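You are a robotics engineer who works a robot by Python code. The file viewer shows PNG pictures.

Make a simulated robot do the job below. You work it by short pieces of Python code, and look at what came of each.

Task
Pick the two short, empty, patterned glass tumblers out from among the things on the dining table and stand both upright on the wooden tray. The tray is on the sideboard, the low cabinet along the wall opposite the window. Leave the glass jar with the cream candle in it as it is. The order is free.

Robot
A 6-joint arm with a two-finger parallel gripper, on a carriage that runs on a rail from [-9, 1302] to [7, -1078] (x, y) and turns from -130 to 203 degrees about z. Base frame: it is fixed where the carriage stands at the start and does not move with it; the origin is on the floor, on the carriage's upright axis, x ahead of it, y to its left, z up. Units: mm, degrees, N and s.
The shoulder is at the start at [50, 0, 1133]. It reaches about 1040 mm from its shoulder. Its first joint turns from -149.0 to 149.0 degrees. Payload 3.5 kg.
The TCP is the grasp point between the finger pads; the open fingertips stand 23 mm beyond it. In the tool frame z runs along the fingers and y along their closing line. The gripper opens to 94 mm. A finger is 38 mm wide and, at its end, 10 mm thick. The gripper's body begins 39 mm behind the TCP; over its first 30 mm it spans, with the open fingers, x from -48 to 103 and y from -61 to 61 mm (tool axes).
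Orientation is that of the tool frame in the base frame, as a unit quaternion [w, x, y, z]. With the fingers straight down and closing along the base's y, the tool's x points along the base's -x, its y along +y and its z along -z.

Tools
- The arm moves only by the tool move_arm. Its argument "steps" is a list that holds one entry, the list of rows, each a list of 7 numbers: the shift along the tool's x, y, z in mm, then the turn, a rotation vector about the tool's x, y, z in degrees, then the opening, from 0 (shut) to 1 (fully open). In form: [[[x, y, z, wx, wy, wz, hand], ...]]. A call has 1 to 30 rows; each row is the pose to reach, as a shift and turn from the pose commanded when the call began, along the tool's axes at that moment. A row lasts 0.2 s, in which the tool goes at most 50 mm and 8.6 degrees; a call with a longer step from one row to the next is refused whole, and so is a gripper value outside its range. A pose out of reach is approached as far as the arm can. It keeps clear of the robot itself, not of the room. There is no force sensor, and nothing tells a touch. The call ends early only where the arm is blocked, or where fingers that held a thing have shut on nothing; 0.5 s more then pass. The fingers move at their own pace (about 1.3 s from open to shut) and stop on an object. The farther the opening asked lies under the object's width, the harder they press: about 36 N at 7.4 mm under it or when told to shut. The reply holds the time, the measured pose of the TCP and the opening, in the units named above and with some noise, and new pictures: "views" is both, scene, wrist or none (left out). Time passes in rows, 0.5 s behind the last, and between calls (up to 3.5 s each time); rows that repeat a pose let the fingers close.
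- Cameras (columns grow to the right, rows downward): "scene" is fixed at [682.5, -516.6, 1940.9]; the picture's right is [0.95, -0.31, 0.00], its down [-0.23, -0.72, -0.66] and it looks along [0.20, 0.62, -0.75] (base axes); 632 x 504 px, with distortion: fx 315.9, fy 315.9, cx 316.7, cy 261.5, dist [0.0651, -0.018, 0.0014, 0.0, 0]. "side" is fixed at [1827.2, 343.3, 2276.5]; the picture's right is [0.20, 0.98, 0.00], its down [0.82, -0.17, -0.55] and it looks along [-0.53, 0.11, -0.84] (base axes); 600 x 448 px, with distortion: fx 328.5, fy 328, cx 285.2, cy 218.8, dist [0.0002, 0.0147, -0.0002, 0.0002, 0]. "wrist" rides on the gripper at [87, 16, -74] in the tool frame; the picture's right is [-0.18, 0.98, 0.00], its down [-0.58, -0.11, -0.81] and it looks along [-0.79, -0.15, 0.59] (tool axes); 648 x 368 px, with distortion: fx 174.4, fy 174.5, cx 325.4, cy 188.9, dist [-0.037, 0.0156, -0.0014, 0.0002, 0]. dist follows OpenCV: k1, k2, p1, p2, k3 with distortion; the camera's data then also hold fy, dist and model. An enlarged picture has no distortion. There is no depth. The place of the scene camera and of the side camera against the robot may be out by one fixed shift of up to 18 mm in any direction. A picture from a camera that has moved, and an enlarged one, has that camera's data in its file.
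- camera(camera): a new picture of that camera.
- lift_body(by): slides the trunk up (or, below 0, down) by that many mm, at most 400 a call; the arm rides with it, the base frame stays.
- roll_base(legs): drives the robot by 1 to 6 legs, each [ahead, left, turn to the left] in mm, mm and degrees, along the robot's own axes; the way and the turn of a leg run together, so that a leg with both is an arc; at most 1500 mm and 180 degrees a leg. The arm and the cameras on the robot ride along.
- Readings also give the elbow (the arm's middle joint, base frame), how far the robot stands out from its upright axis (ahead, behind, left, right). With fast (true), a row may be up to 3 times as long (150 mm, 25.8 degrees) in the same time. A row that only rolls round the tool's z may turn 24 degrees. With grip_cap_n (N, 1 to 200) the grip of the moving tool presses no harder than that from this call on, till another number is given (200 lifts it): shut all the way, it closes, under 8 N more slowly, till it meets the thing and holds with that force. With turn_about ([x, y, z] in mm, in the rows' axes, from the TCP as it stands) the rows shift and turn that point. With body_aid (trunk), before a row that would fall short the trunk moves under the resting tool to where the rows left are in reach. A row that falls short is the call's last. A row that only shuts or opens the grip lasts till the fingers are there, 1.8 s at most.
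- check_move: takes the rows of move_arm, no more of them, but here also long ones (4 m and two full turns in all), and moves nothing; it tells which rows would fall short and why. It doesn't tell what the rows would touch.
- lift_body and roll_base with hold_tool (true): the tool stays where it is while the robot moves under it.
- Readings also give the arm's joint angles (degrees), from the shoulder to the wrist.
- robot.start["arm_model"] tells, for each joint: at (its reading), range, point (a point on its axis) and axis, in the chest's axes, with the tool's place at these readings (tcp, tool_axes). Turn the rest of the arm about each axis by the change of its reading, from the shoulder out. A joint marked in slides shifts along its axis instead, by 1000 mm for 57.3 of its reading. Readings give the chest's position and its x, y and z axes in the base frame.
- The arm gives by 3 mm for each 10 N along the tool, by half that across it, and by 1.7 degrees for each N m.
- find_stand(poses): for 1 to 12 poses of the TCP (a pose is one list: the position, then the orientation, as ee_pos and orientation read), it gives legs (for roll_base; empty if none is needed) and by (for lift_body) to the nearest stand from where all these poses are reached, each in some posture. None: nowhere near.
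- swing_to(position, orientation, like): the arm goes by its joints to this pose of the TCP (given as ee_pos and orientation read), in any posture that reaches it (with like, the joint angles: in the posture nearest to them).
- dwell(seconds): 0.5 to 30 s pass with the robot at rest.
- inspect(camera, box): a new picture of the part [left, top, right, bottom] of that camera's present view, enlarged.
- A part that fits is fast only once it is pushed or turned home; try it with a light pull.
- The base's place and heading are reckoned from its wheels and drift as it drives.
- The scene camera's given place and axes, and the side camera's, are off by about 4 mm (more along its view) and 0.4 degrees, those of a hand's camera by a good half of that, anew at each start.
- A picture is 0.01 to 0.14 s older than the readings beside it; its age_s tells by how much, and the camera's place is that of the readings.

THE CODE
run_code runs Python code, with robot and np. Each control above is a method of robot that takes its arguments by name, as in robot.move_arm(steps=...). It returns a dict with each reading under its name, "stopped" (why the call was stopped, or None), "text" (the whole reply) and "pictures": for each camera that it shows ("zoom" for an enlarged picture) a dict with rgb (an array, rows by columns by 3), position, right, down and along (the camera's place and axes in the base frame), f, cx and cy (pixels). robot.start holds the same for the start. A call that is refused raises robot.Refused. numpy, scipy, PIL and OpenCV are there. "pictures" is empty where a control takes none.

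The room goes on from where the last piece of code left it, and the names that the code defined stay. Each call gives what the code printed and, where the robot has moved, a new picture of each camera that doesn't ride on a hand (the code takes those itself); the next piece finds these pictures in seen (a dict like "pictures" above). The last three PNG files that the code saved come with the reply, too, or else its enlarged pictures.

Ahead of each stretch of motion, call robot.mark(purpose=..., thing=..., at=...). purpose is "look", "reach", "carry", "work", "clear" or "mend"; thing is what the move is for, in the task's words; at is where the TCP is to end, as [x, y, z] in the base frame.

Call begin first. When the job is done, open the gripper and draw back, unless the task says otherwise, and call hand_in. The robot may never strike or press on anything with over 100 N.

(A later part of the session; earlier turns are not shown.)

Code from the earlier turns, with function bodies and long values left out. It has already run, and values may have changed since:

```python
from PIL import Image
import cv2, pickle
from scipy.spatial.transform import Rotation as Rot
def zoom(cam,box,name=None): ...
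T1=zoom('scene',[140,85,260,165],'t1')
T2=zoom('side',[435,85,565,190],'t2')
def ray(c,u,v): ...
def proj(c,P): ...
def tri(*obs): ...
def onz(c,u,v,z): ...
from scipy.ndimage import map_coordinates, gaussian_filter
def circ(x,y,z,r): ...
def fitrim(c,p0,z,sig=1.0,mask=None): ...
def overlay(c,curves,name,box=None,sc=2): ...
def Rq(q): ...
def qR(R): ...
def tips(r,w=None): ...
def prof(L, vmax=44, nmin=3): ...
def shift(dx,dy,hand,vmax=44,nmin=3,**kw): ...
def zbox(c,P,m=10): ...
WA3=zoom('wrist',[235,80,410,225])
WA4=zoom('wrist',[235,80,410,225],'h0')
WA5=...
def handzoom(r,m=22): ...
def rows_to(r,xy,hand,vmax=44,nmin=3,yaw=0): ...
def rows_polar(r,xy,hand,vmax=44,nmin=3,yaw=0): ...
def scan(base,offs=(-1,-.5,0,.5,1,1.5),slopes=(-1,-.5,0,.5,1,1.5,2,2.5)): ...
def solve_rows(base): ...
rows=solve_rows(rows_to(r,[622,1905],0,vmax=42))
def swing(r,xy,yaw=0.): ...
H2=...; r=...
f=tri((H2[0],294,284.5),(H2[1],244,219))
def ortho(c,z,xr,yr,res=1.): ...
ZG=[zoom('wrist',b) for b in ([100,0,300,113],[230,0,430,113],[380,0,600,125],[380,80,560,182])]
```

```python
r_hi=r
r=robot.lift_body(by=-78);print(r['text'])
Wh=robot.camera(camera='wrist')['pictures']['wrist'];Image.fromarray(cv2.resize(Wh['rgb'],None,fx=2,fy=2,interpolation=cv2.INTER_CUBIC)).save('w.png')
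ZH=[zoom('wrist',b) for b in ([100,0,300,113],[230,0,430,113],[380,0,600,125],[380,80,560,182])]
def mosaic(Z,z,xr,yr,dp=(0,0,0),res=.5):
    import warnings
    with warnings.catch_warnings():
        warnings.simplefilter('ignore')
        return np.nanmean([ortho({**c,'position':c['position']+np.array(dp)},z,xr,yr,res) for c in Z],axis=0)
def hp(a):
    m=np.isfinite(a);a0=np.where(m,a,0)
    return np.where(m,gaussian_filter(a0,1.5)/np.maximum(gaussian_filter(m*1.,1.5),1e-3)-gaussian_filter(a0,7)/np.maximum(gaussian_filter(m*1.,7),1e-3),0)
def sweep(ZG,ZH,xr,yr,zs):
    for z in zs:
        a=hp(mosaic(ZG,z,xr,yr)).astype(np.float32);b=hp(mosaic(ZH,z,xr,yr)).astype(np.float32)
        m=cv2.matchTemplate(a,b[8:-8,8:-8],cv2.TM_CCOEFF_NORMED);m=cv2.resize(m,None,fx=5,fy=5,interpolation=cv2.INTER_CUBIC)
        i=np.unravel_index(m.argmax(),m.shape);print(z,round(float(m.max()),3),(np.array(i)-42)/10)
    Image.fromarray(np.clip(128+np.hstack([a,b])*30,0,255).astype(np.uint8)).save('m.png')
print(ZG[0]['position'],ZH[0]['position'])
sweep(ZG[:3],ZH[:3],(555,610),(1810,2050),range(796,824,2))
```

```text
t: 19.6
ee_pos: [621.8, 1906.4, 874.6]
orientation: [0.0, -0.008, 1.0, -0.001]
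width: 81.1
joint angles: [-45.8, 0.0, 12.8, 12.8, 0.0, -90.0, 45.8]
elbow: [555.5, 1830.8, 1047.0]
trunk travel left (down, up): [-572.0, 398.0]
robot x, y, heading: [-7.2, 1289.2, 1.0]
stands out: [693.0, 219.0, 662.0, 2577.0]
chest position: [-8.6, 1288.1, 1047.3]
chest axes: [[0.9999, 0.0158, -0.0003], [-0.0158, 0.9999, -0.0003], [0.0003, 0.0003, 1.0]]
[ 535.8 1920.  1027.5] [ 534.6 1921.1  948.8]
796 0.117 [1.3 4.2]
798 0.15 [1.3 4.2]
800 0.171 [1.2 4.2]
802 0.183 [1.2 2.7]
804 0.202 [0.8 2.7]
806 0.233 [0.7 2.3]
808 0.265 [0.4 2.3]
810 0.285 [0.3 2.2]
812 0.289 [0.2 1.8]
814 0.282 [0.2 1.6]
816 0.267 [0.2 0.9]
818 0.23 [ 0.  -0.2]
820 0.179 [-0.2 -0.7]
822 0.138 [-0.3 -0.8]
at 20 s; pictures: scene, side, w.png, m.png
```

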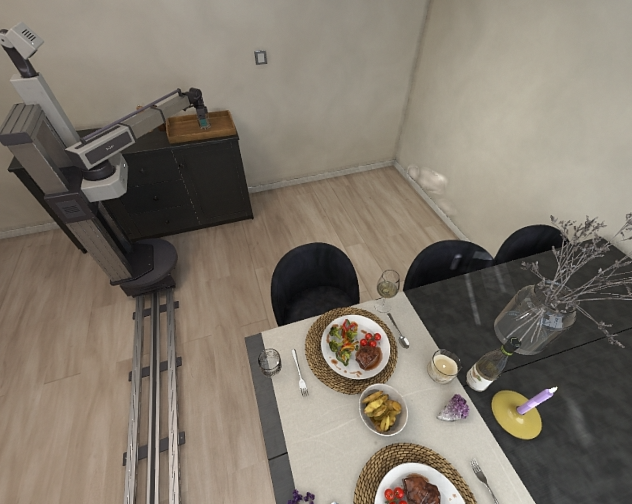

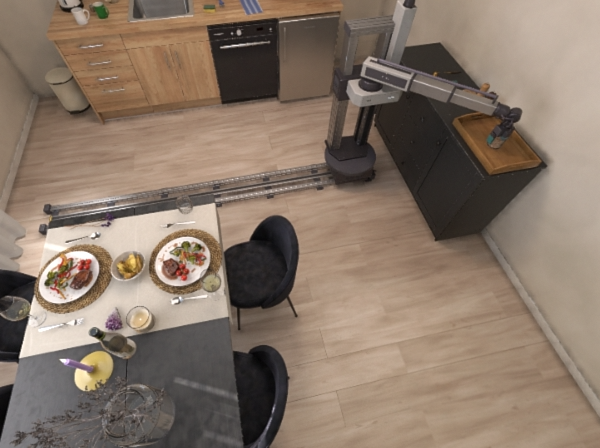

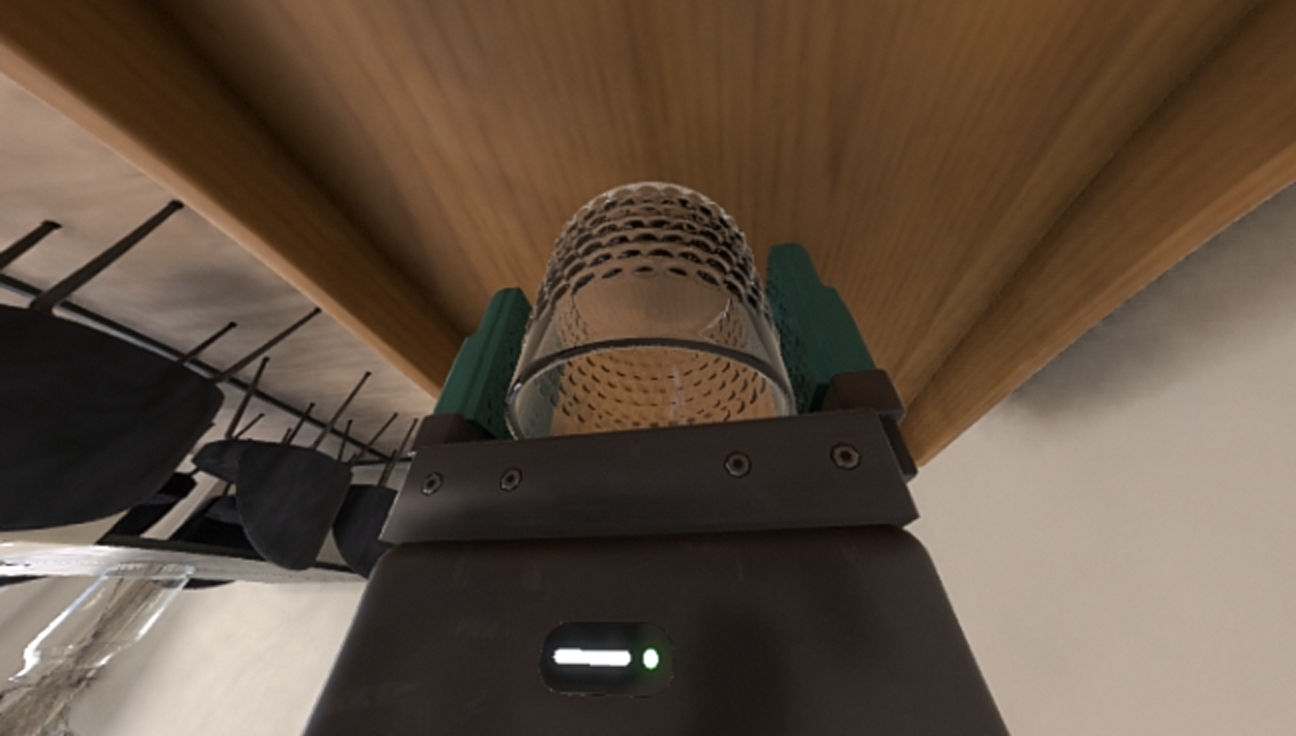

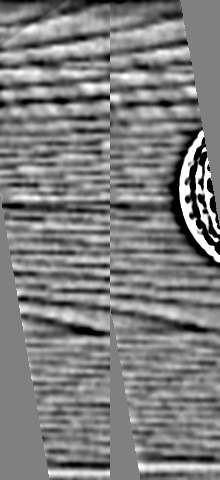

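```python
def sweep2(ZG,ZH,zg,zh,tcp,zs):
    cx,cy=ZG[0]['position'][:2]
    G=[{**c,'position':np.array([cx,cy,zg])} for c in ZG];Hh=[{**c,'position':np.array([cx,cy,zh])} for c in ZH]
    xr=(tcp[0]-62,tcp[0]+10);yr=(1805,2040)
    X,Y=np.meshgrid(np.arange(*xr,.5),np.arange(*yr,.5));bad=np.hypot(X-tcp[0]-15,Y-tcp[1]+2)>66
    for z in zs:
        a=mosaic(G,z,xr,yr);b=mosaic(Hh,z,xr,yr);mm=bad|~np.isfinite(a)|~np.isfinite(b);a[mm]=np.nan;b[mm]=np.nan
        a=hp(a).astype(np.float32);b=hp(b).astype(np.float32)
        m=cv2.matchTemplate(a,b[8:-8,8:-8],cv2.TM_CCOEFF_NORMED);m=cv2.resize(m,None,fx=5,fy=5,interpolation=cv2.INTER_CUBIC)
        i=np.unravel_index(m.argmax(),m.shape);print(z,round(float(m.max()),3),(np.array(i)-42)/10)
sweep2(ZG[:3],ZH[:3],1027,949,(622,1906),range(806,820))
```

```text
806 0.098 [1.6 1.2]
807 0.104 [ 1.4 -0.8]
808 0.107 [ 1.4 -0.8]
809 0.111 [ 1.4 -0.5]
810 0.116 [ 1.4 -0.3]
811 0.119 [ 1.3 -0.3]
812 0.123 [1.4 0.4]
813 0.123 [1.3 0.4]
814 0.123 [1.3 0.5]
815 0.124 [1.3 0.6]
816 0.123 [1.3 0.7]
817 0.123 [1.3 0.7]
818 0.118 [1.3 0.8]
819 0.116 [1.3 0.8]
at 20 s; pictures: none, as the robot has not moved
```

```python
def sweep3(ZG,ZH,zg,zh,zs):
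    cx,cy=ZG[0]['position'][:2]
    G=[{**c,'position':np.array([cx,cy,zg])} for c in ZG];Hh=[{**c,'position':np.array([cx,cy,zh])} for c in ZH]
    xr=(555,612);yr=(1808,2030)
    X,Y=np.meshgrid(np.arange(*xr,.5),np.arange(*yr,.5));bad=np.hypot(X-640,Y-1903)>62
    for z in zs:
        a=mosaic(G,z,xr,yr);b=mosaic(Hh,z,xr,yr);mm=bad|~np.isfinite(a)|~np.isfinite(b);a[mm]=np.nan;b[mm]=np.nan
        a=np.clip(hp(a),-3,3).astype(np.float32);b=np.clip(hp(b),-3,3).astype(np.float32)
        m=cv2.matchTemplate(a,b[8:-8,8:-8],cv2.TM_CCOEFF_NORMED);m=cv2.resize(m,None,fx=5,fy=5,interpolation=cv2.INTER_CUBIC)
        i=np.unravel_index(m.argmax(),m.shape);print(z,round(float(m.max()),3),(np.array(i)-42)/10)
sweep3(ZG[:3],ZH[:3],1027,949,range(806,820))
```

```text
806 0.302 [ 1.8 -0.2]
807 0.304 [ 1.7 -0.2]
808 0.302 [1.7 0.1]
809 0.298 [1.7 0.1]
810 0.294 [1.7 0.2]
811 0.289 [1.6 0.1]
812 0.284 [1.4 0. ]
813 0.278 [1.4 0.2]
814 0.277 [ 1.3 -0.1]
815 0.273 [1.3 0.1]
816 0.267 [1.2 0.2]
817 0.259 [1.2 0.2]
818 0.244 [1.2 0. ]
819 0.228 [1.2 0.1]
at 20 s; pictures: none, as the robot has not moved
```

```python
def hpm(Z,z,zc,xr,yr,cxy):
    X,Y=np.meshgrid(np.arange(*xr,.5),np.arange(*yr,.5));bad=np.hypot(X-640,Y-1903)<66
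    acc=0;n=0
    for c in Z:
        a=ortho({**c,'position':np.array([*cxy,zc])},z,xr,yr,.5);a[bad]=np.nan
        acc=acc+hp(a);n=n+np.isfinite(a)
    return acc/np.maximum(n,1),n>0
xr=(555,625);yr=(1800,2050);cxy=ZG[0]['position'][:2]
a,ma=hpm(ZG[:3],811,1027,xr,yr,cxy);b,mb=hpm(ZH[:3],811,949,xr,yr,cxy)
a=a*ma*mb;b=b*ma*mb
Image.fromarray(cv2.resize(np.clip(128+np.hstack([a,b])*30,0,255).astype(np.uint8),None,fx=2,fy=2)).save('m.png')
from scipy.ndimage import shift as nshift
res=[]
for y0 in range(10,450,30):
    sc=[(np.corrcoef(nshift(a,(-s,0),order=3)[y0:y0+50].ravel(),b[y0:y0+50].ravel())[0,1],s) for s in np.arange(-6,6.01,.2)]
    c,s=max(sc);res.append((yr[0]+(y0+25)/2,s/2,c))
res=np.array(res);print(res)
g=res[:,2]>.6;k=np.polyfit(res[g,0]-cxy[1],res[g,1],1);print(k)
# a/b scale = (216/(1027-z))/(138/(949-z))
for z in range(805,818): print(z,round((216/(1027-z))/(138/(949-z))-1,4))
```

```text
[[1817.5      2.1      0.947]
 [1832.5      2.       0.982]
 [1847.5      1.9      0.964]
 [1862.5      1.8      0.943]
 [1877.5      1.7      0.918]
 [1892.5      1.6      0.959]
 [1907.5      1.5      0.975]
 [1922.5      1.4      0.948]
 [1937.5      1.2      0.913]
 [1952.5      1.1      0.917]
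 [1967.5      1.       0.957]
 [1982.5      0.9      0.966]
 [1997.5      0.7      0.919]
 [2012.5      0.5      0.919]
 [2027.5      0.4      0.924]]
[-0.008  1.34 ]
805 0.0153
806 0.0128
807 0.0103
808 0.0077
809 0.0052
810 0.0026
811 0.0
812 -0.0026
813 -0.0053
814 -0.008
815 -0.0107
816 -0.0134
817 -0.0161
at 20 s; pictures: m.png
```

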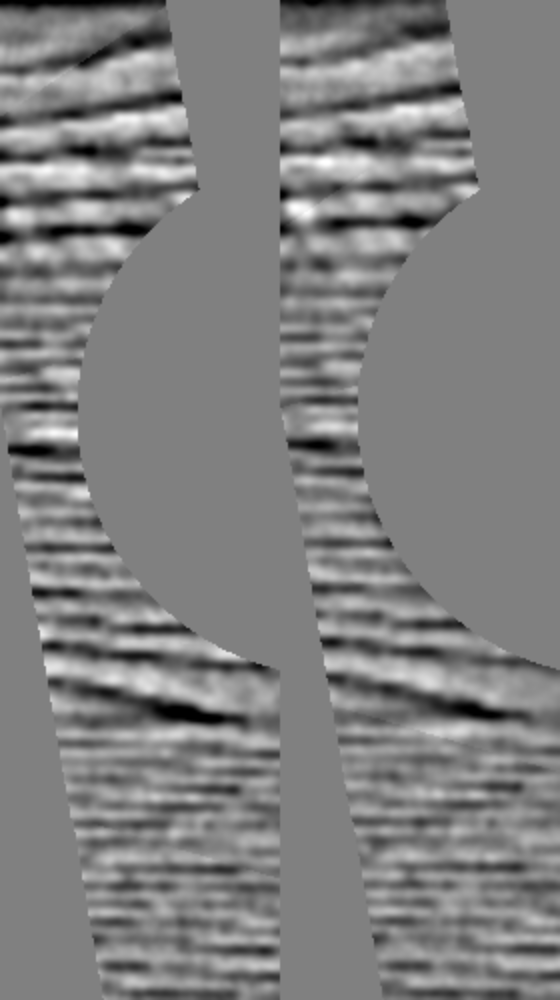

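```python
robot.mark(purpose='carry',thing='first patterned glass tumbler',at=[622,1906,864])
P0=zoom('wrist',[235,80,410,225],'h0')
r=robot.lift_body(by=-11);print(r['text'])
P1=zoom('wrist',[235,80,410,225],'h1')
ZI=[zoom('wrist',b) for b in ([100,0,300,113],[230,0,430,113],[380,0,600,125])]
def scale(Za,za,Zb,zb,z):
    a,ma=hpm(Za[:3],z,za,xr,yr,cxy);b,mb=hpm(Zb[:3],z,zb,xr,yr,cxy);a=a*ma*mb;b=b*ma*mb
    ss=np.arange(-6,6.01,.1);sa=[nshift(a,(-s,0),order=3) for s in ss];res=[]
    for y0 in range(10,450,30):
        c,s=max((np.corrcoef(q[y0:y0+50].ravel(),b[y0:y0+50].ravel())[0,1],s) for q,s in zip(sa,ss));res.append((yr[0]+(y0+25)/2,s/2,c))
    res=np.array(res);g=res[:,2]>.6;return np.polyfit(res[g,0]-cxy[1],res[g,1],1),g.sum()
k,n=scale(ZH,949,ZI,938,813.5);print(k[0],n,'camera really sank',135.5-124.5*(1+k[0]))
Q=zoom('scene',[170,95,240,150],'q')
```

```text
t: 20.3
ee_pos: [621.6, 1906.3, 863.8]
orientation: [0.0, -0.008, 1.0, -0.001]
width: 81.1
joint angles: [-45.8, 0.0, 12.8, 12.8, 0.0, -90.0, 45.8]
elbow: [552.3, 1831.5, 1036.2]
trunk travel left (down, up): [-561.0, 409.0]
robot x, y, heading: [-7.2, 1289.2, 1.0]
stands out: [693.0, 219.0, 661.0, 2577.0]
chest position: [-8.7, 1289.6, 1034.9]
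chest axes: [[0.9999, 0.0158, -0.0001], [-0.0158, 0.9999, -0.0001], [0.0001, 0.0001, 1.0]]
0.005785714285714264 15 camera really sank 10.279678571428576
at 20 s; pictures: scene, side, h0.png, h1.png, q.png
```

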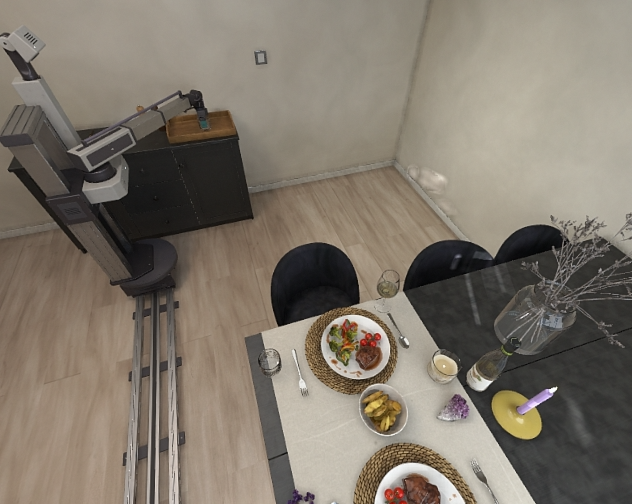

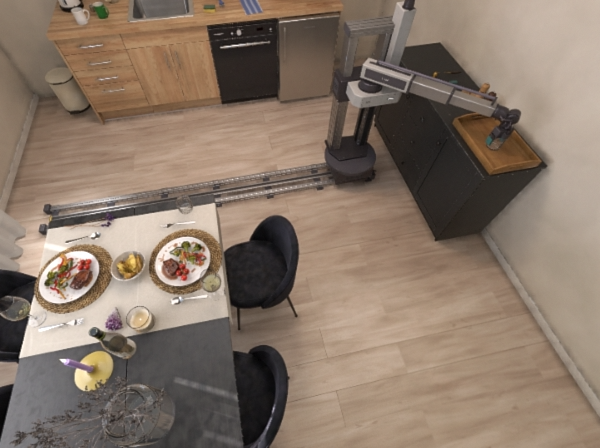

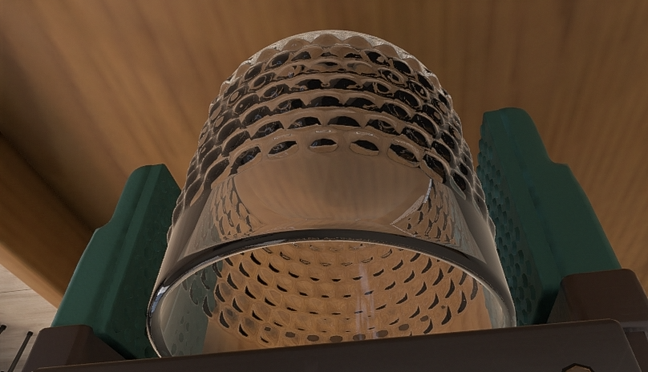

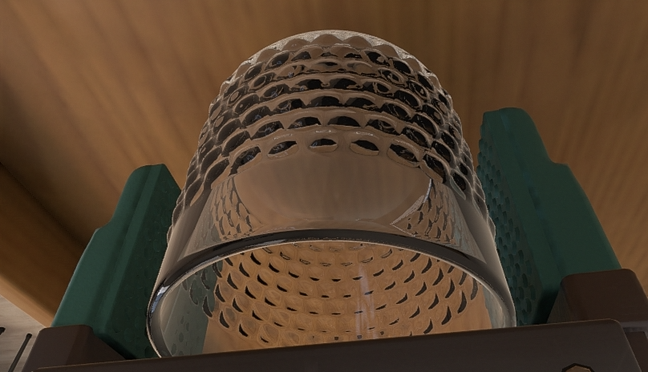

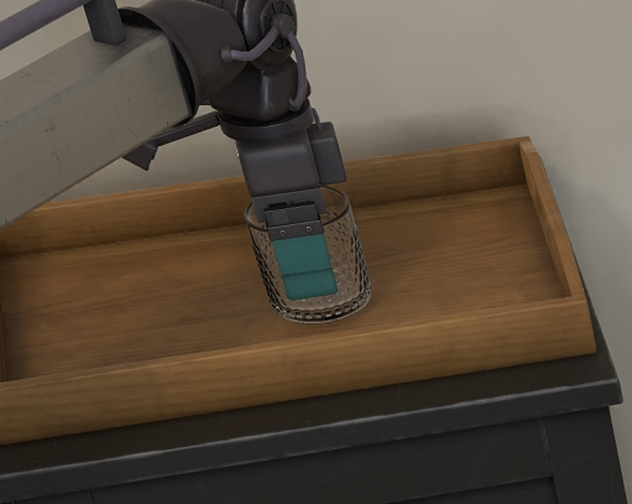

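```python
robot.mark(purpose='clear',thing='first patterned glass tumbler',at=[622,1906,955])
r=robot.move_arm(steps=[[[0,0,0,0,0,0,1]]]);print(r['text'])
P2=zoom('wrist',[235,80,410,225],'h2')
for P in (WA3,WA4,WA5,P0,P1,P2):
    g=P['rgb'].astype(float).mean(2)[215:255,290:320].mean(1);d=np.diff(gaussian_filter(g,1));i=d.argmin()
    print(215+i+.5*(d[i-1]-d[i+1])/(d[i-1]-2*d[i]+d[i+1]))
print(P2['f'])
```

```text
t: 21.1
ee_pos: [621.6, 1906.3, 863.9]
orientation: [0.0, -0.008, 1.0, -0.001]
width: 93.9
joint angles: [-45.8, 0.0, 12.8, 12.8, 0.0, -90.0, 45.8]
elbow: [552.3, 1831.5, 1036.2]
joints allow a turn about the tool's z of: [120.0, -210.0]
trunk travel left (down, up): [-561.0, 409.0]
robot x, y, heading: [-7.2, 1289.1, 1.0]
stands out: [693.0, 219.0, 668.0, 2577.0]
chest position: [-8.8, 1289.6, 1035.0]
chest axes: [[0.9999, 0.0158, 0.0], [-0.0158, 0.9999, 0.0], [0.0, 0.0, 1.0]]
230.16063955690413
227.57060938492134
228.20677896031006
228.8111031109258
228.8191809034282
220.5895615380523
441.4
at 21 s; pictures: scene, side, h2.png
```

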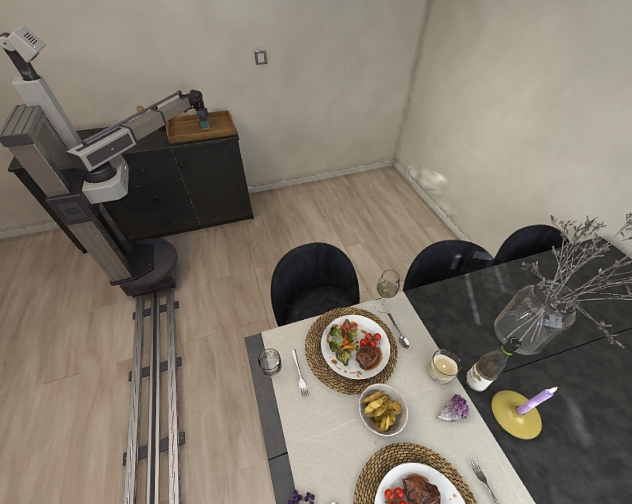

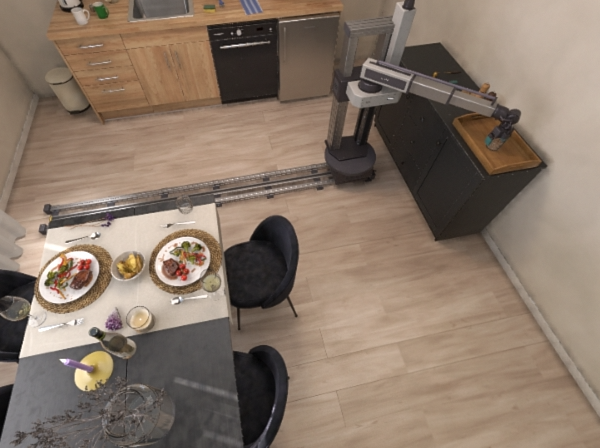

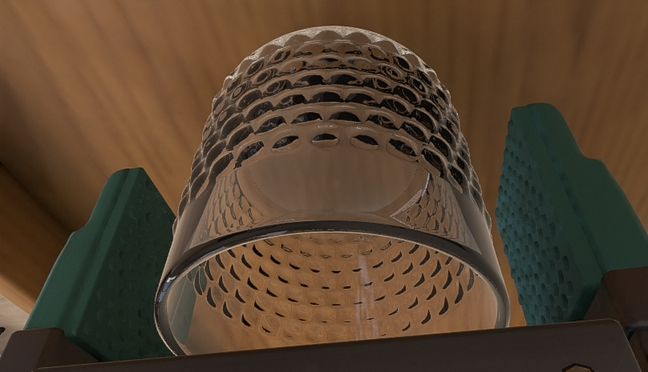

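```python
r=robot.lift_body(by=88);print(r['ee_pos'])
Wi=robot.camera(camera='wrist')['pictures']['wrist'];Image.fromarray(Wi['rgb']).save('w0.png')
robot.mark(purpose='reach',thing='second patterned glass tumbler',at=[674,7,802])
def leg_to(r,y):
    bx,by,h=r['robot x, y, heading'];d=np.array([-(y-by)*16/2380,y-by]);h=np.radians(h)
    return [float(d@[np.cos(h),np.sin(h)]),float(d@[-np.sin(h),np.cos(h)]),0]
r=robot.roll_base(legs=[leg_to(r,400)]);print(r['text'])
assert not r['stopped']
r=swing(r,[674,7],yaw=0.5);print(r['text'])
Wj=robot.camera(camera='wrist')['pictures']['wrist'];Image.fromarray(Wj['rgb']).save('w.png')
WB4=zoom('wrist',zbox(Wj,np.vstack([circ(674,7,830,46),circ(674,7,750,46)])))
best=min((fitrim(WB4,[674+dx,7+dy,39.7],828) for dx in(-6,0,6) for dy in (-8,-4,0,4,8)),key=lambda t:t[1]);print(best)
p=best[0];overlay(WB4,[circ(p[0],p[1],828,p[2])],'o1')
```

```text
[620.3, 1905.5, 950.7]
t: 27.6
ee_pos: [624.7, 1014.6, 950.6]
orientation: [0.0, -0.011, 1.0, 0.0]
width: 93.9
joint angles: [-45.8, 0.0, 12.8, 12.8, 0.0, -90.0, 45.8]
elbow: [557.2, 941.0, 1124.1]
trunk travel left (down, up): [-649.0, 321.0]
robot x, y, heading: [-0.9, 399.2, 1.1]
stands out: [693.0, 219.0, 1119.0, 1684.0]
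chest position: [-2.8, 393.0, 1123.2]
chest axes: [[0.9998, 0.0203, -0.0004], [-0.0203, 0.9998, 0.0], [0.0004, 0.0, 1.0]]
like [ 33.3   0.    9.7   9.7   0.  -90.  -32.7] 952.0
t: 30.9
ee_pos: [673.4, 7.0, 952.3]
orientation: [0.002, -0.007, 1.0, 0.0]
width: 93.9
joint angles: [33.0, 0.0, 9.6, 9.6, 0.0, -89.8, -32.7]
elbow: [589.6, 61.0, 1125.3]
trunk travel left (down, up): [-649.0, 321.0]
robot x, y, heading: [-0.9, 398.9, 1.1]
stands out: [719.0, 219.0, 1119.0, 1684.0]
chest position: [-3.1, 392.8, 1123.2]
chest axes: [[0.9998, 0.0203, 0.0], [-0.0203, 0.9998, 0.0], [0.0, 0.0, 1.0]]
(array([675.813,   6.403,  39.872]), np.float64(-30.271369698376734))
at 31 s; pictures: scene, side, w0.png, w.png, o1.png
```

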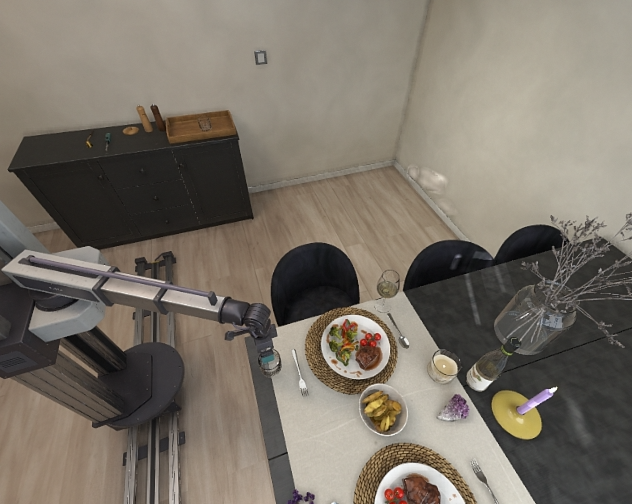

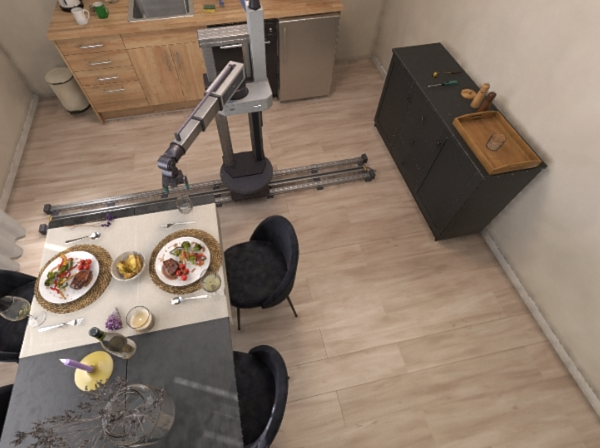

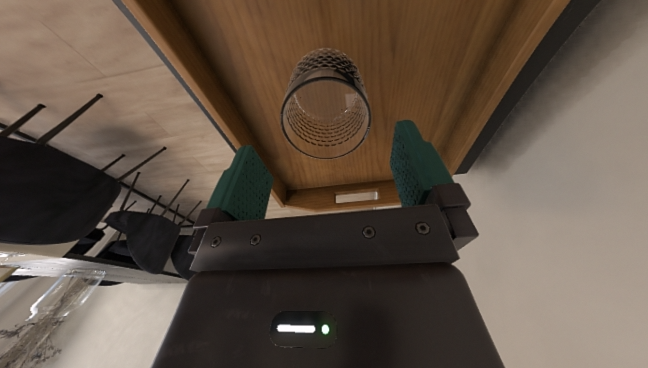

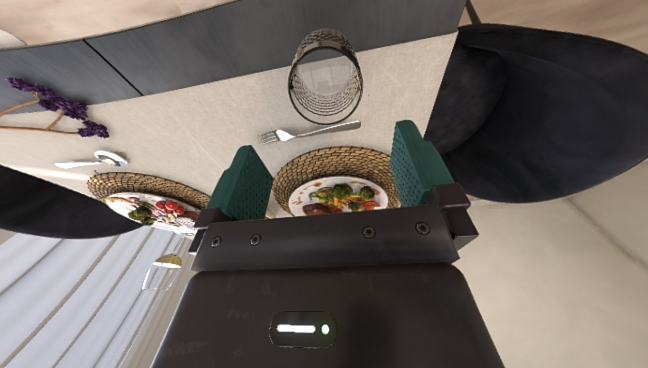

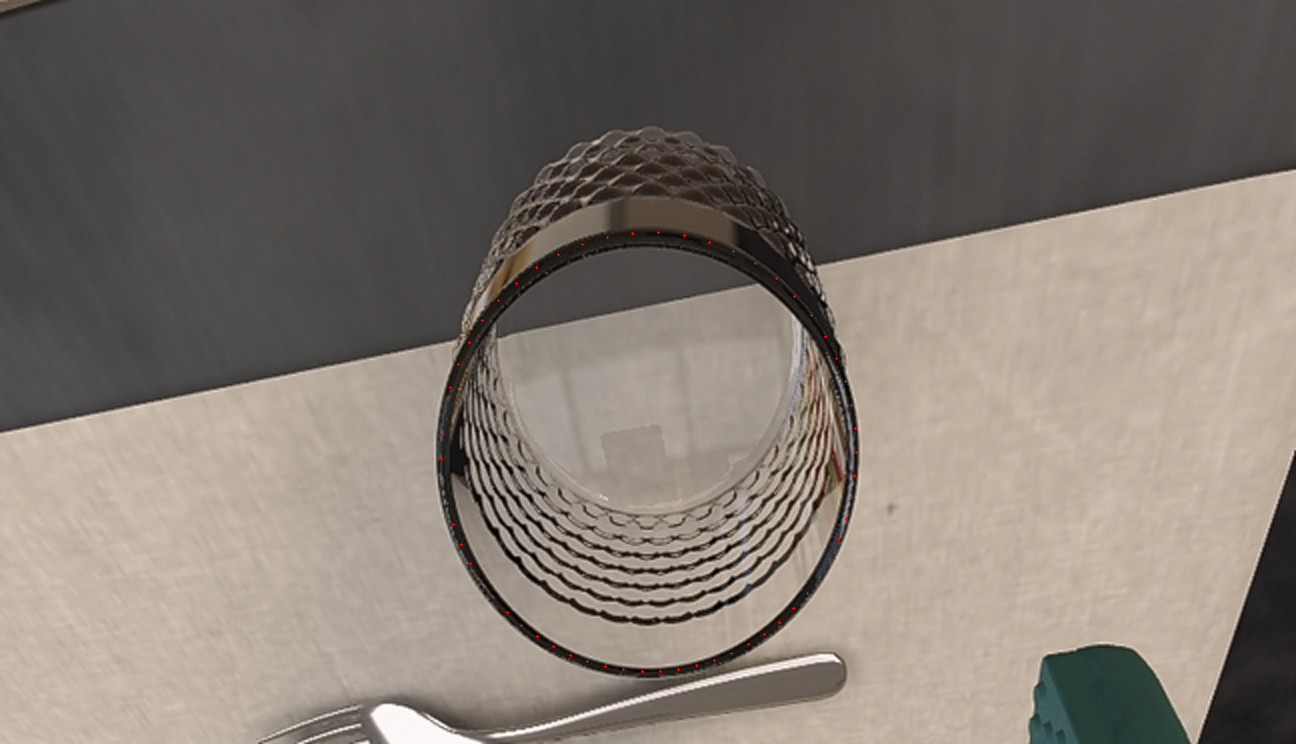

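```python
r=robot.lift_body(by=-150);print(r['ee_pos'],r['stopped'],r['trunk travel left (down, up)'])
assert not r['stopped'] and abs(r['ee_pos'][2]-802.3)<2.5
B0=zoom('wrist',[235,80,410,225],'h0')
r=robot.move_arm(steps=[[[0,0,0,0,0,0,0]]],grip_cap_n=25);print(r['ee_pos'],r['width'])
B1=zoom('wrist',[235,80,410,225],'h1')
if 76<r['width']<86:
    robot.mark(purpose='carry',thing='second patterned glass tumbler',at=[495,1905,861])
    r=robot.lift_body(by=165);print(r['text'])
    B2=zoom('wrist',[235,80,410,225],'h2')
print('handle',tri((T1,140,228),(T2,256,110)))
```

```text
[673.8, 7.4, 801.0] None [-499.0, 471.0]
[673.7, 7.3, 800.8] 81.5
t: 36.6
ee_pos: [674.3, 6.1, 967.9]
orientation: [0.001, -0.003, 1.0, 0.0]
width: 81.5
joint angles: [33.0, 0.0, 9.7, 9.7, -0.1, -89.8, -32.1]
elbow: [590.0, 58.8, 1138.3]
trunk travel left (down, up): [-664.0, 306.0]
robot x, y, heading: [-0.9, 398.9, 1.1]
stands out: [720.0, 219.0, 1119.0, 1684.0]
chest position: [-0.9, 394.0, 1139.0]
chest axes: [[0.9998, 0.0203, -0.0001], [-0.0203, 0.9998, 0.0001], [0.0001, -0.0001, 1.0]]
handle (array([ 360.9, 2010.2,  851.1]), [0.7, 0.7])
at 37 s; pictures: scene, side, h0.png, h1.png, h2.png
```

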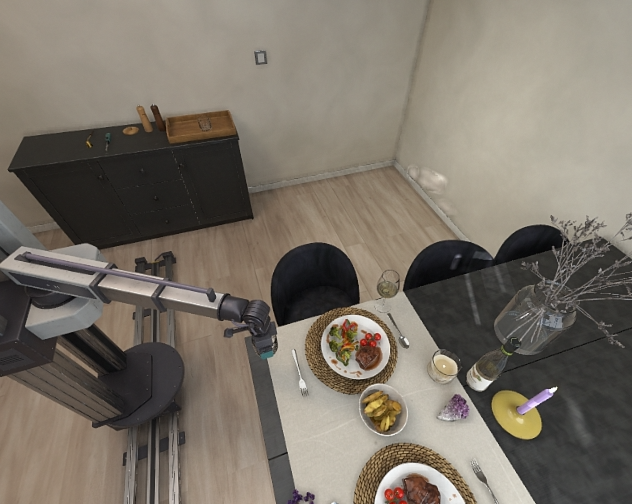

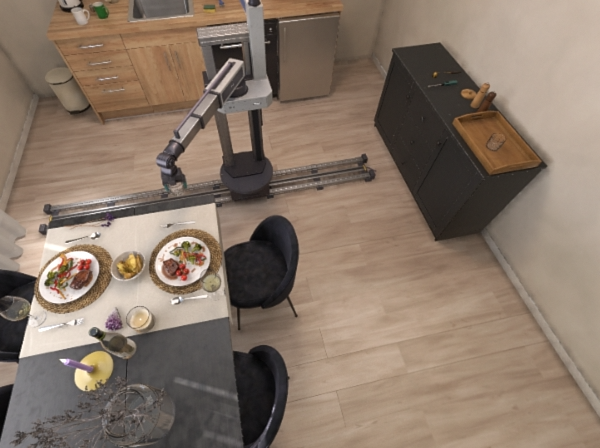

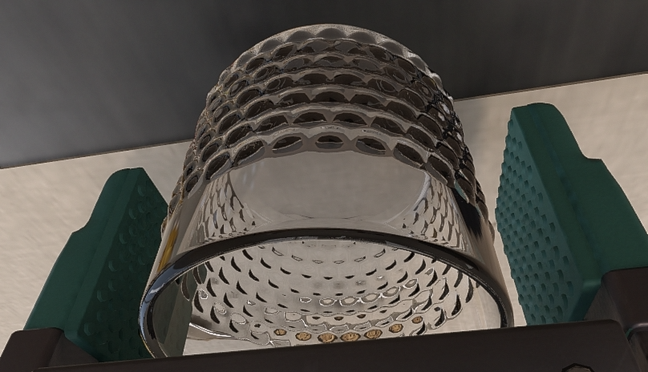

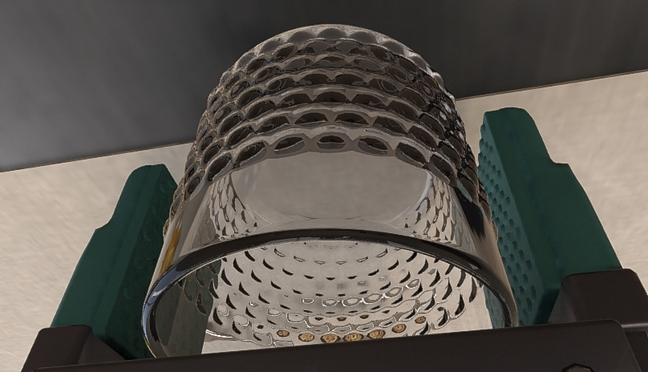

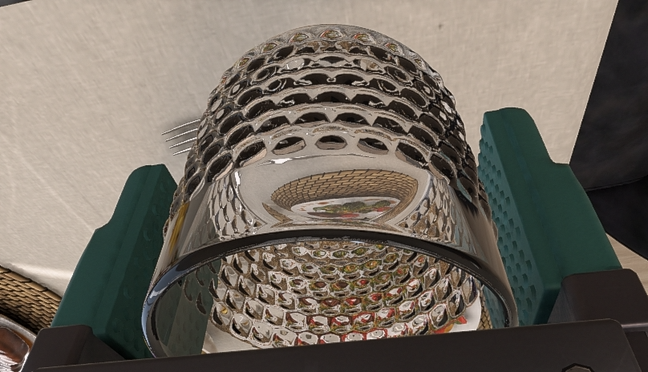

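```python
robot.mark(purpose='carry',thing='second patterned glass tumbler',at=[498,1903,861])
r=robot.roll_base(legs=[leg_to(r,1275)]);print(r['ee_pos'],r['robot x, y, heading'],r['width'],r['stopped'])
assert not r['stopped'] and r['width']>76
r=swing(r,[498,1903],yaw=1.0);print(r['text'])
Wk=robot.camera(camera='wrist')['pictures']['wrist'];Image.fromarray(cv2.resize(Wk['rgb'],None,fx=2,fy=2,interpolation=cv2.INTER_CUBIC)).save('w.png')
B3=zoom('wrist',[235,80,410,225])
H3=handzoom(r,m=40)
def rimrow(P):
    g=P['rgb'].astype(float).mean(2)[210:255,290:320].mean(1);d=np.diff(gaussian_filter(g,1));i=d.argmin()
    return round(210+i+.5*(d[i-1]-d[i+1])/(d[i-1]-2*d[i]+d[i+1]),1)
print([rimrow(P) for P in (B0,B1,B2,B3)])
```

```text
[669.4, 878.1, 968.3] [-9.3, 1267.0, 1.5] 81.5 None
like [-52.7   0.   10.9  10.9   0.  -90.   53.2] 967.0
t: 45.0
ee_pos: [497.8, 1905.0, 967.5]
orientation: [0.002, -0.008, 1.0, -0.001]
width: 81.5
joint angles: [-53.1, 0.0, 11.0, 11.0, -0.3, -90.0, 53.6]
elbow: [437.9, 1822.3, 1139.9]
trunk travel left (down, up): [-664.0, 306.0]
robot x, y, heading: [-9.4, 1267.3, 1.5]
stands out: [573.0, 218.0, 682.0, 2553.0]
chest position: [-7.1, 1262.7, 1140.5]
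chest axes: [[0.9997, 0.0245, -0.0001], [-0.0245, 0.9997, -0.0001], [0.0001, 0.0001, 1.0]]
[[335.119 263.5  ]
 [335.735 267.13 ]
 [301.678 268.381]
 [302.201 272.038]
 [330.227 234.663]
 [329.642 231.214]
 [297.523 239.332]
 [297.026 235.857]]
[[283.118 241.652]
 [275.449 242.881]
 [265.577 220.798]
 [257.976 222.002]
 [345.277 231.691]
 [352.862 230.475]
 [327.194 211.039]
 [334.713 209.848]]
[[ 517.542 1864.514  944.659]
 [ 517.702 1854.515  944.679]
 [ 479.547 1863.906  944.507]
 [ 479.707 1853.907  944.528]
 [ 516.238 1946.003  944.493]
 [ 516.078 1956.002  944.473]
 [ 478.243 1945.395  944.342]
 [ 478.083 1955.394  944.321]]
[np.float64(227.1), np.float64(228.0), np.float64(228.4), np.float64(229.1)]
at 45 s; pictures: scene, side, w.png, o1.png, o2.png
```

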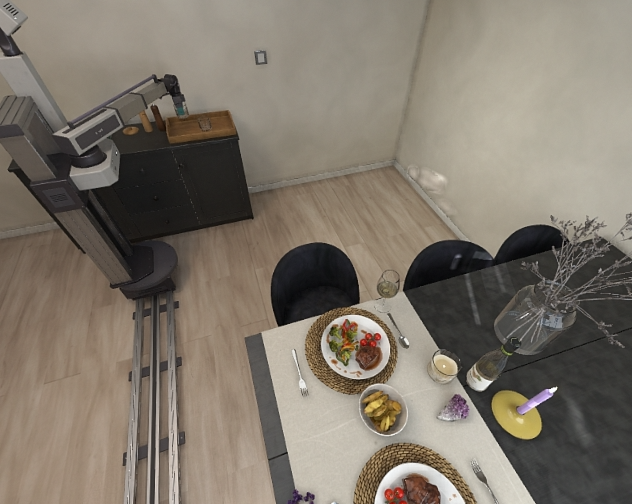

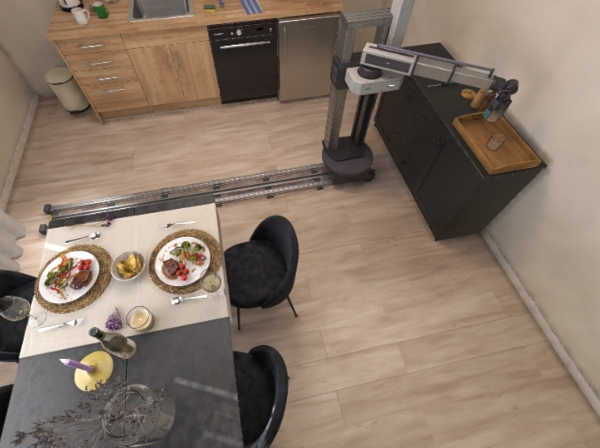

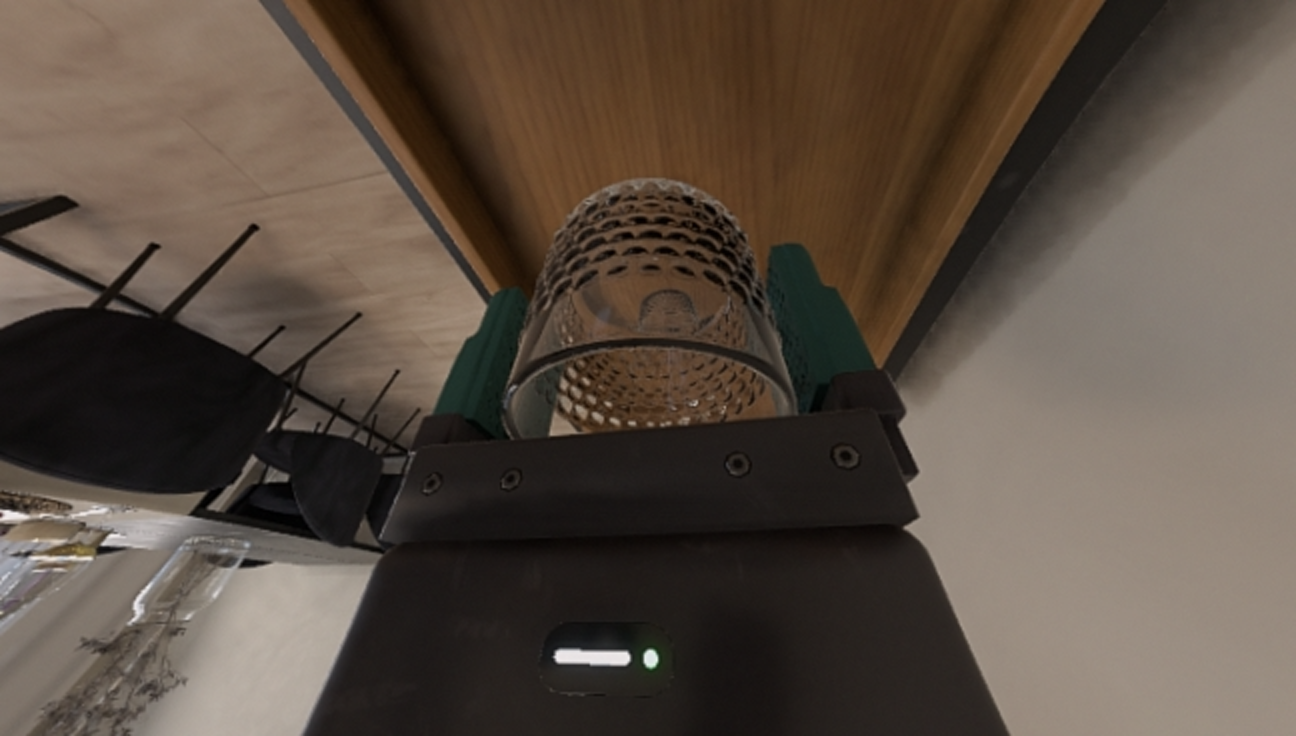

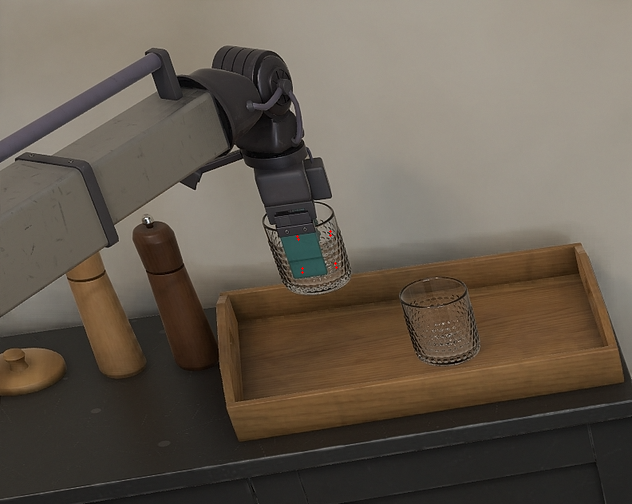

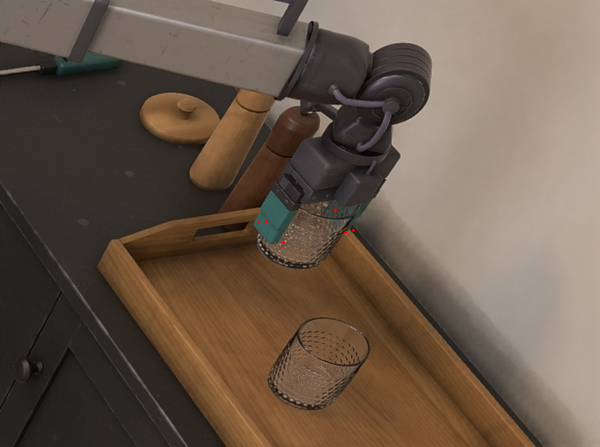

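```python
f=tri((H3[0],326,274),(H3[1],273,243));print('finger',f,tips(r)[1]-f[0])
print('first tumbler rim',tri((H3[0],434,293),(H3[1],333,342)))
r=robot.lift_body(by=-106);print(r['text'])
B4=zoom('wrist',[235,80,410,225],'h1');print(rimrow(B4))
Q=zoom('scene',[145,85,225,150],'q')
```

```text
finger (array([ 504.1, 1866.8,  932.3]), [0.8, 0.8]) [ 13.602 -12.285  12.379]
first tumbler rim (array([ 617.6, 1912.9,  872.3]), [1.5, 1.5])
t: 46.8
ee_pos: [497.9, 1902.8, 861.5]
orientation: [0.002, -0.008, 1.0, -0.001]
width: 81.5
joint angles: [-53.1, 0.0, 11.0, 11.0, -0.2, -90.0, 53.6]
elbow: [438.1, 1823.8, 1035.3]
trunk travel left (down, up): [-558.0, 412.0]
robot x, y, heading: [-9.3, 1267.3, 1.5]
stands out: [574.0, 218.0, 682.0, 2553.0]
chest position: [-8.9, 1263.7, 1034.3]
chest axes: [[0.9997, 0.0245, -0.0001], [-0.0245, 0.9997, -0.0001], [0.0001, 0.0001, 1.0]]
229.1
at 47 s; pictures: scene, side, h1.png, q.png
```

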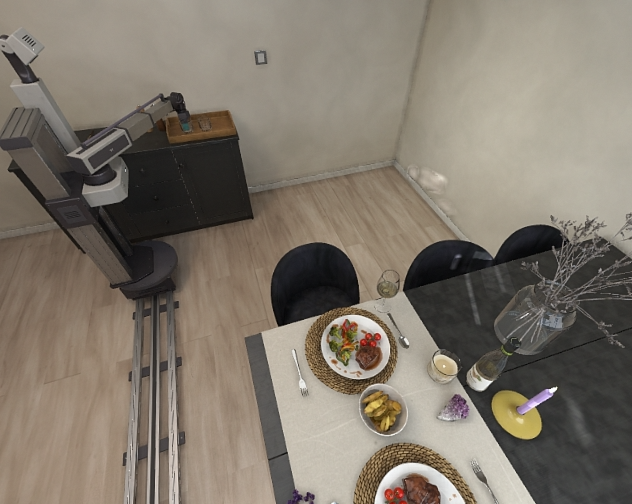

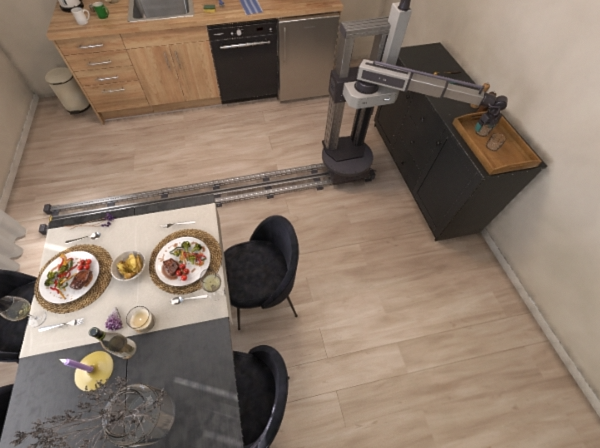

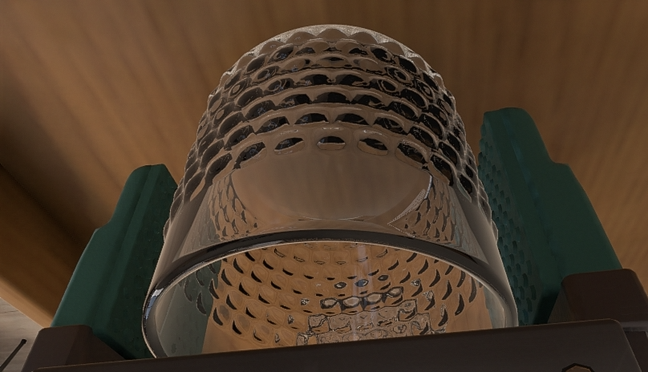

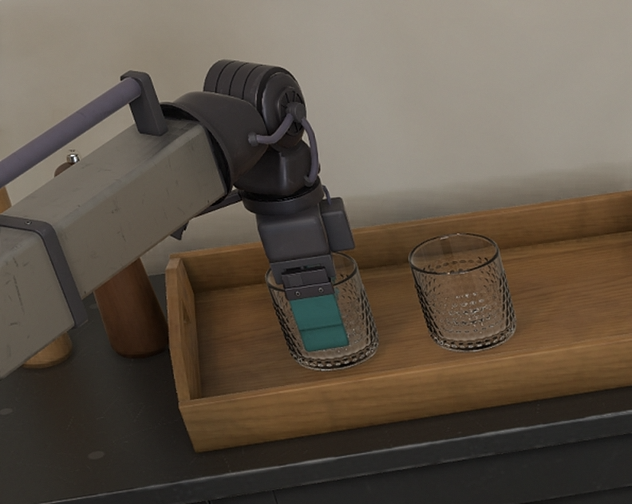

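```python
robot.mark(purpose='clear',thing='second patterned glass tumbler',at=[498,1903,1041])
r=robot.move_arm(steps=[[[0,0,0,0,0,0,1]]]);print(r['ee_pos'],r['width'])
B5=zoom('wrist',[235,80,410,225]);print(rimrow(B5))
assert r['width']>92
r=robot.lift_body(by=180);print(r['text'])
F1=zoom('scene',[140,85,260,165],'f1');F2=zoom('side',[435,85,565,190],'f2');F3=zoom('scene',[235,255,575,504],'f3')
```

```text
[498.9, 1902.6, 861.6] 93.9
226.7
t: 50.2
ee_pos: [499.4, 1903.2, 1041.6]
orientation: [0.002, -0.008, 1.0, -0.001]
width: 93.9
joint angles: [-53.1, 0.0, 11.0, 11.0, -0.2, -90.0, 53.5]
elbow: [442.5, 1820.3, 1213.6]
trunk travel left (down, up): [-738.0, 232.0]
robot x, y, heading: [-9.3, 1267.3, 1.5]
stands out: [574.0, 218.0, 689.0, 2553.0]
chest position: [-7.9, 1262.0, 1213.1]
chest axes: [[0.9997, 0.0245, 0.0], [-0.0245, 0.9997, -0.0001], [0.0, 0.0001, 1.0]]
at 50 s; pictures: scene, side, f1.png, f2.png, f3.png
```

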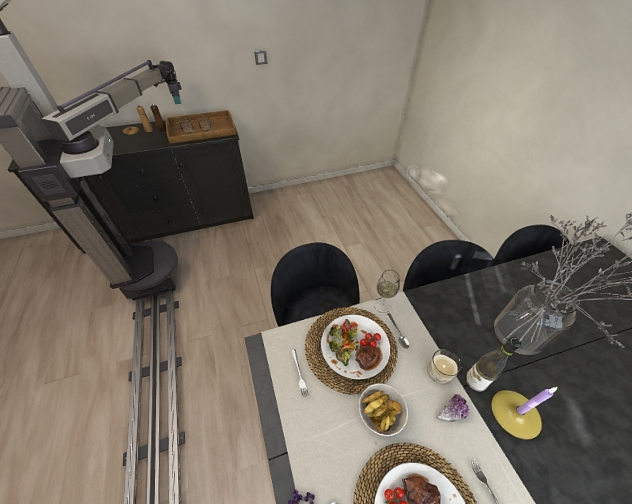

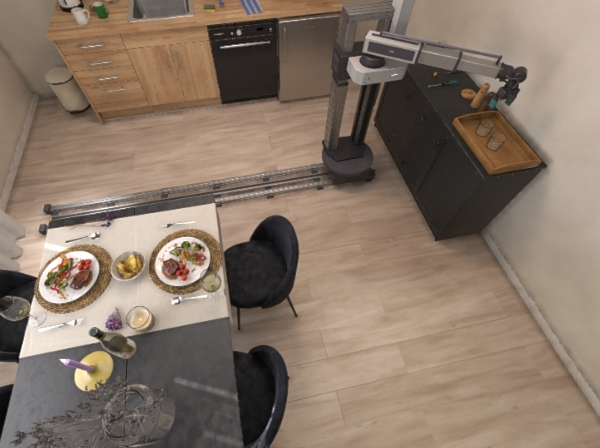

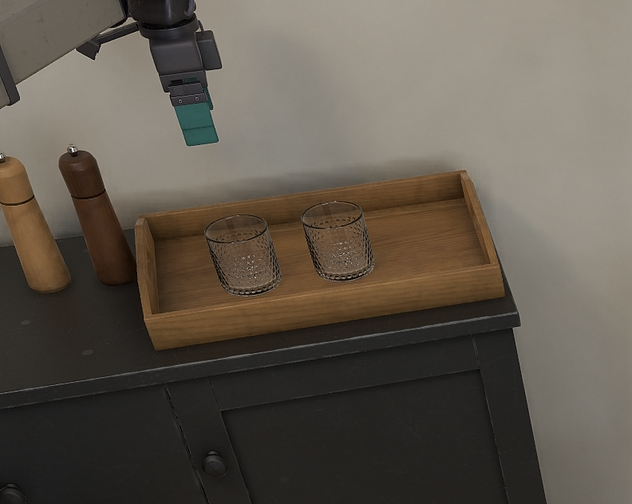

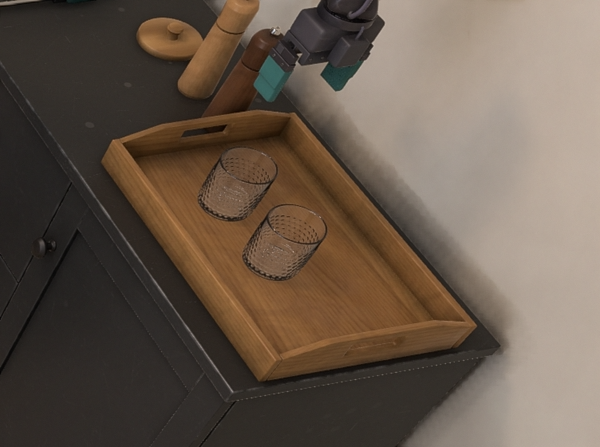

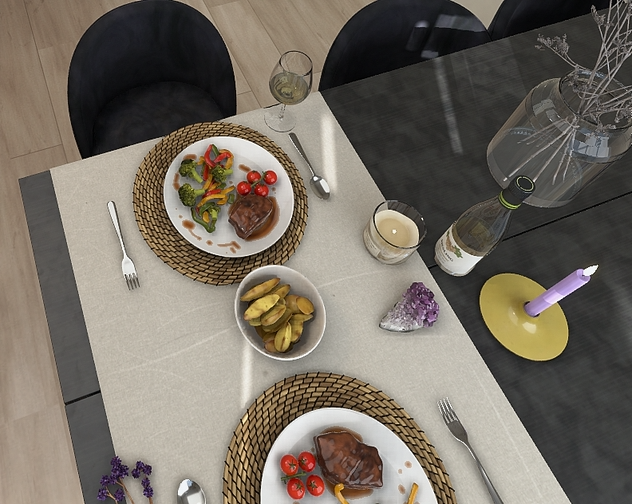

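Request:
hand_in()

```text
Handed in.
```

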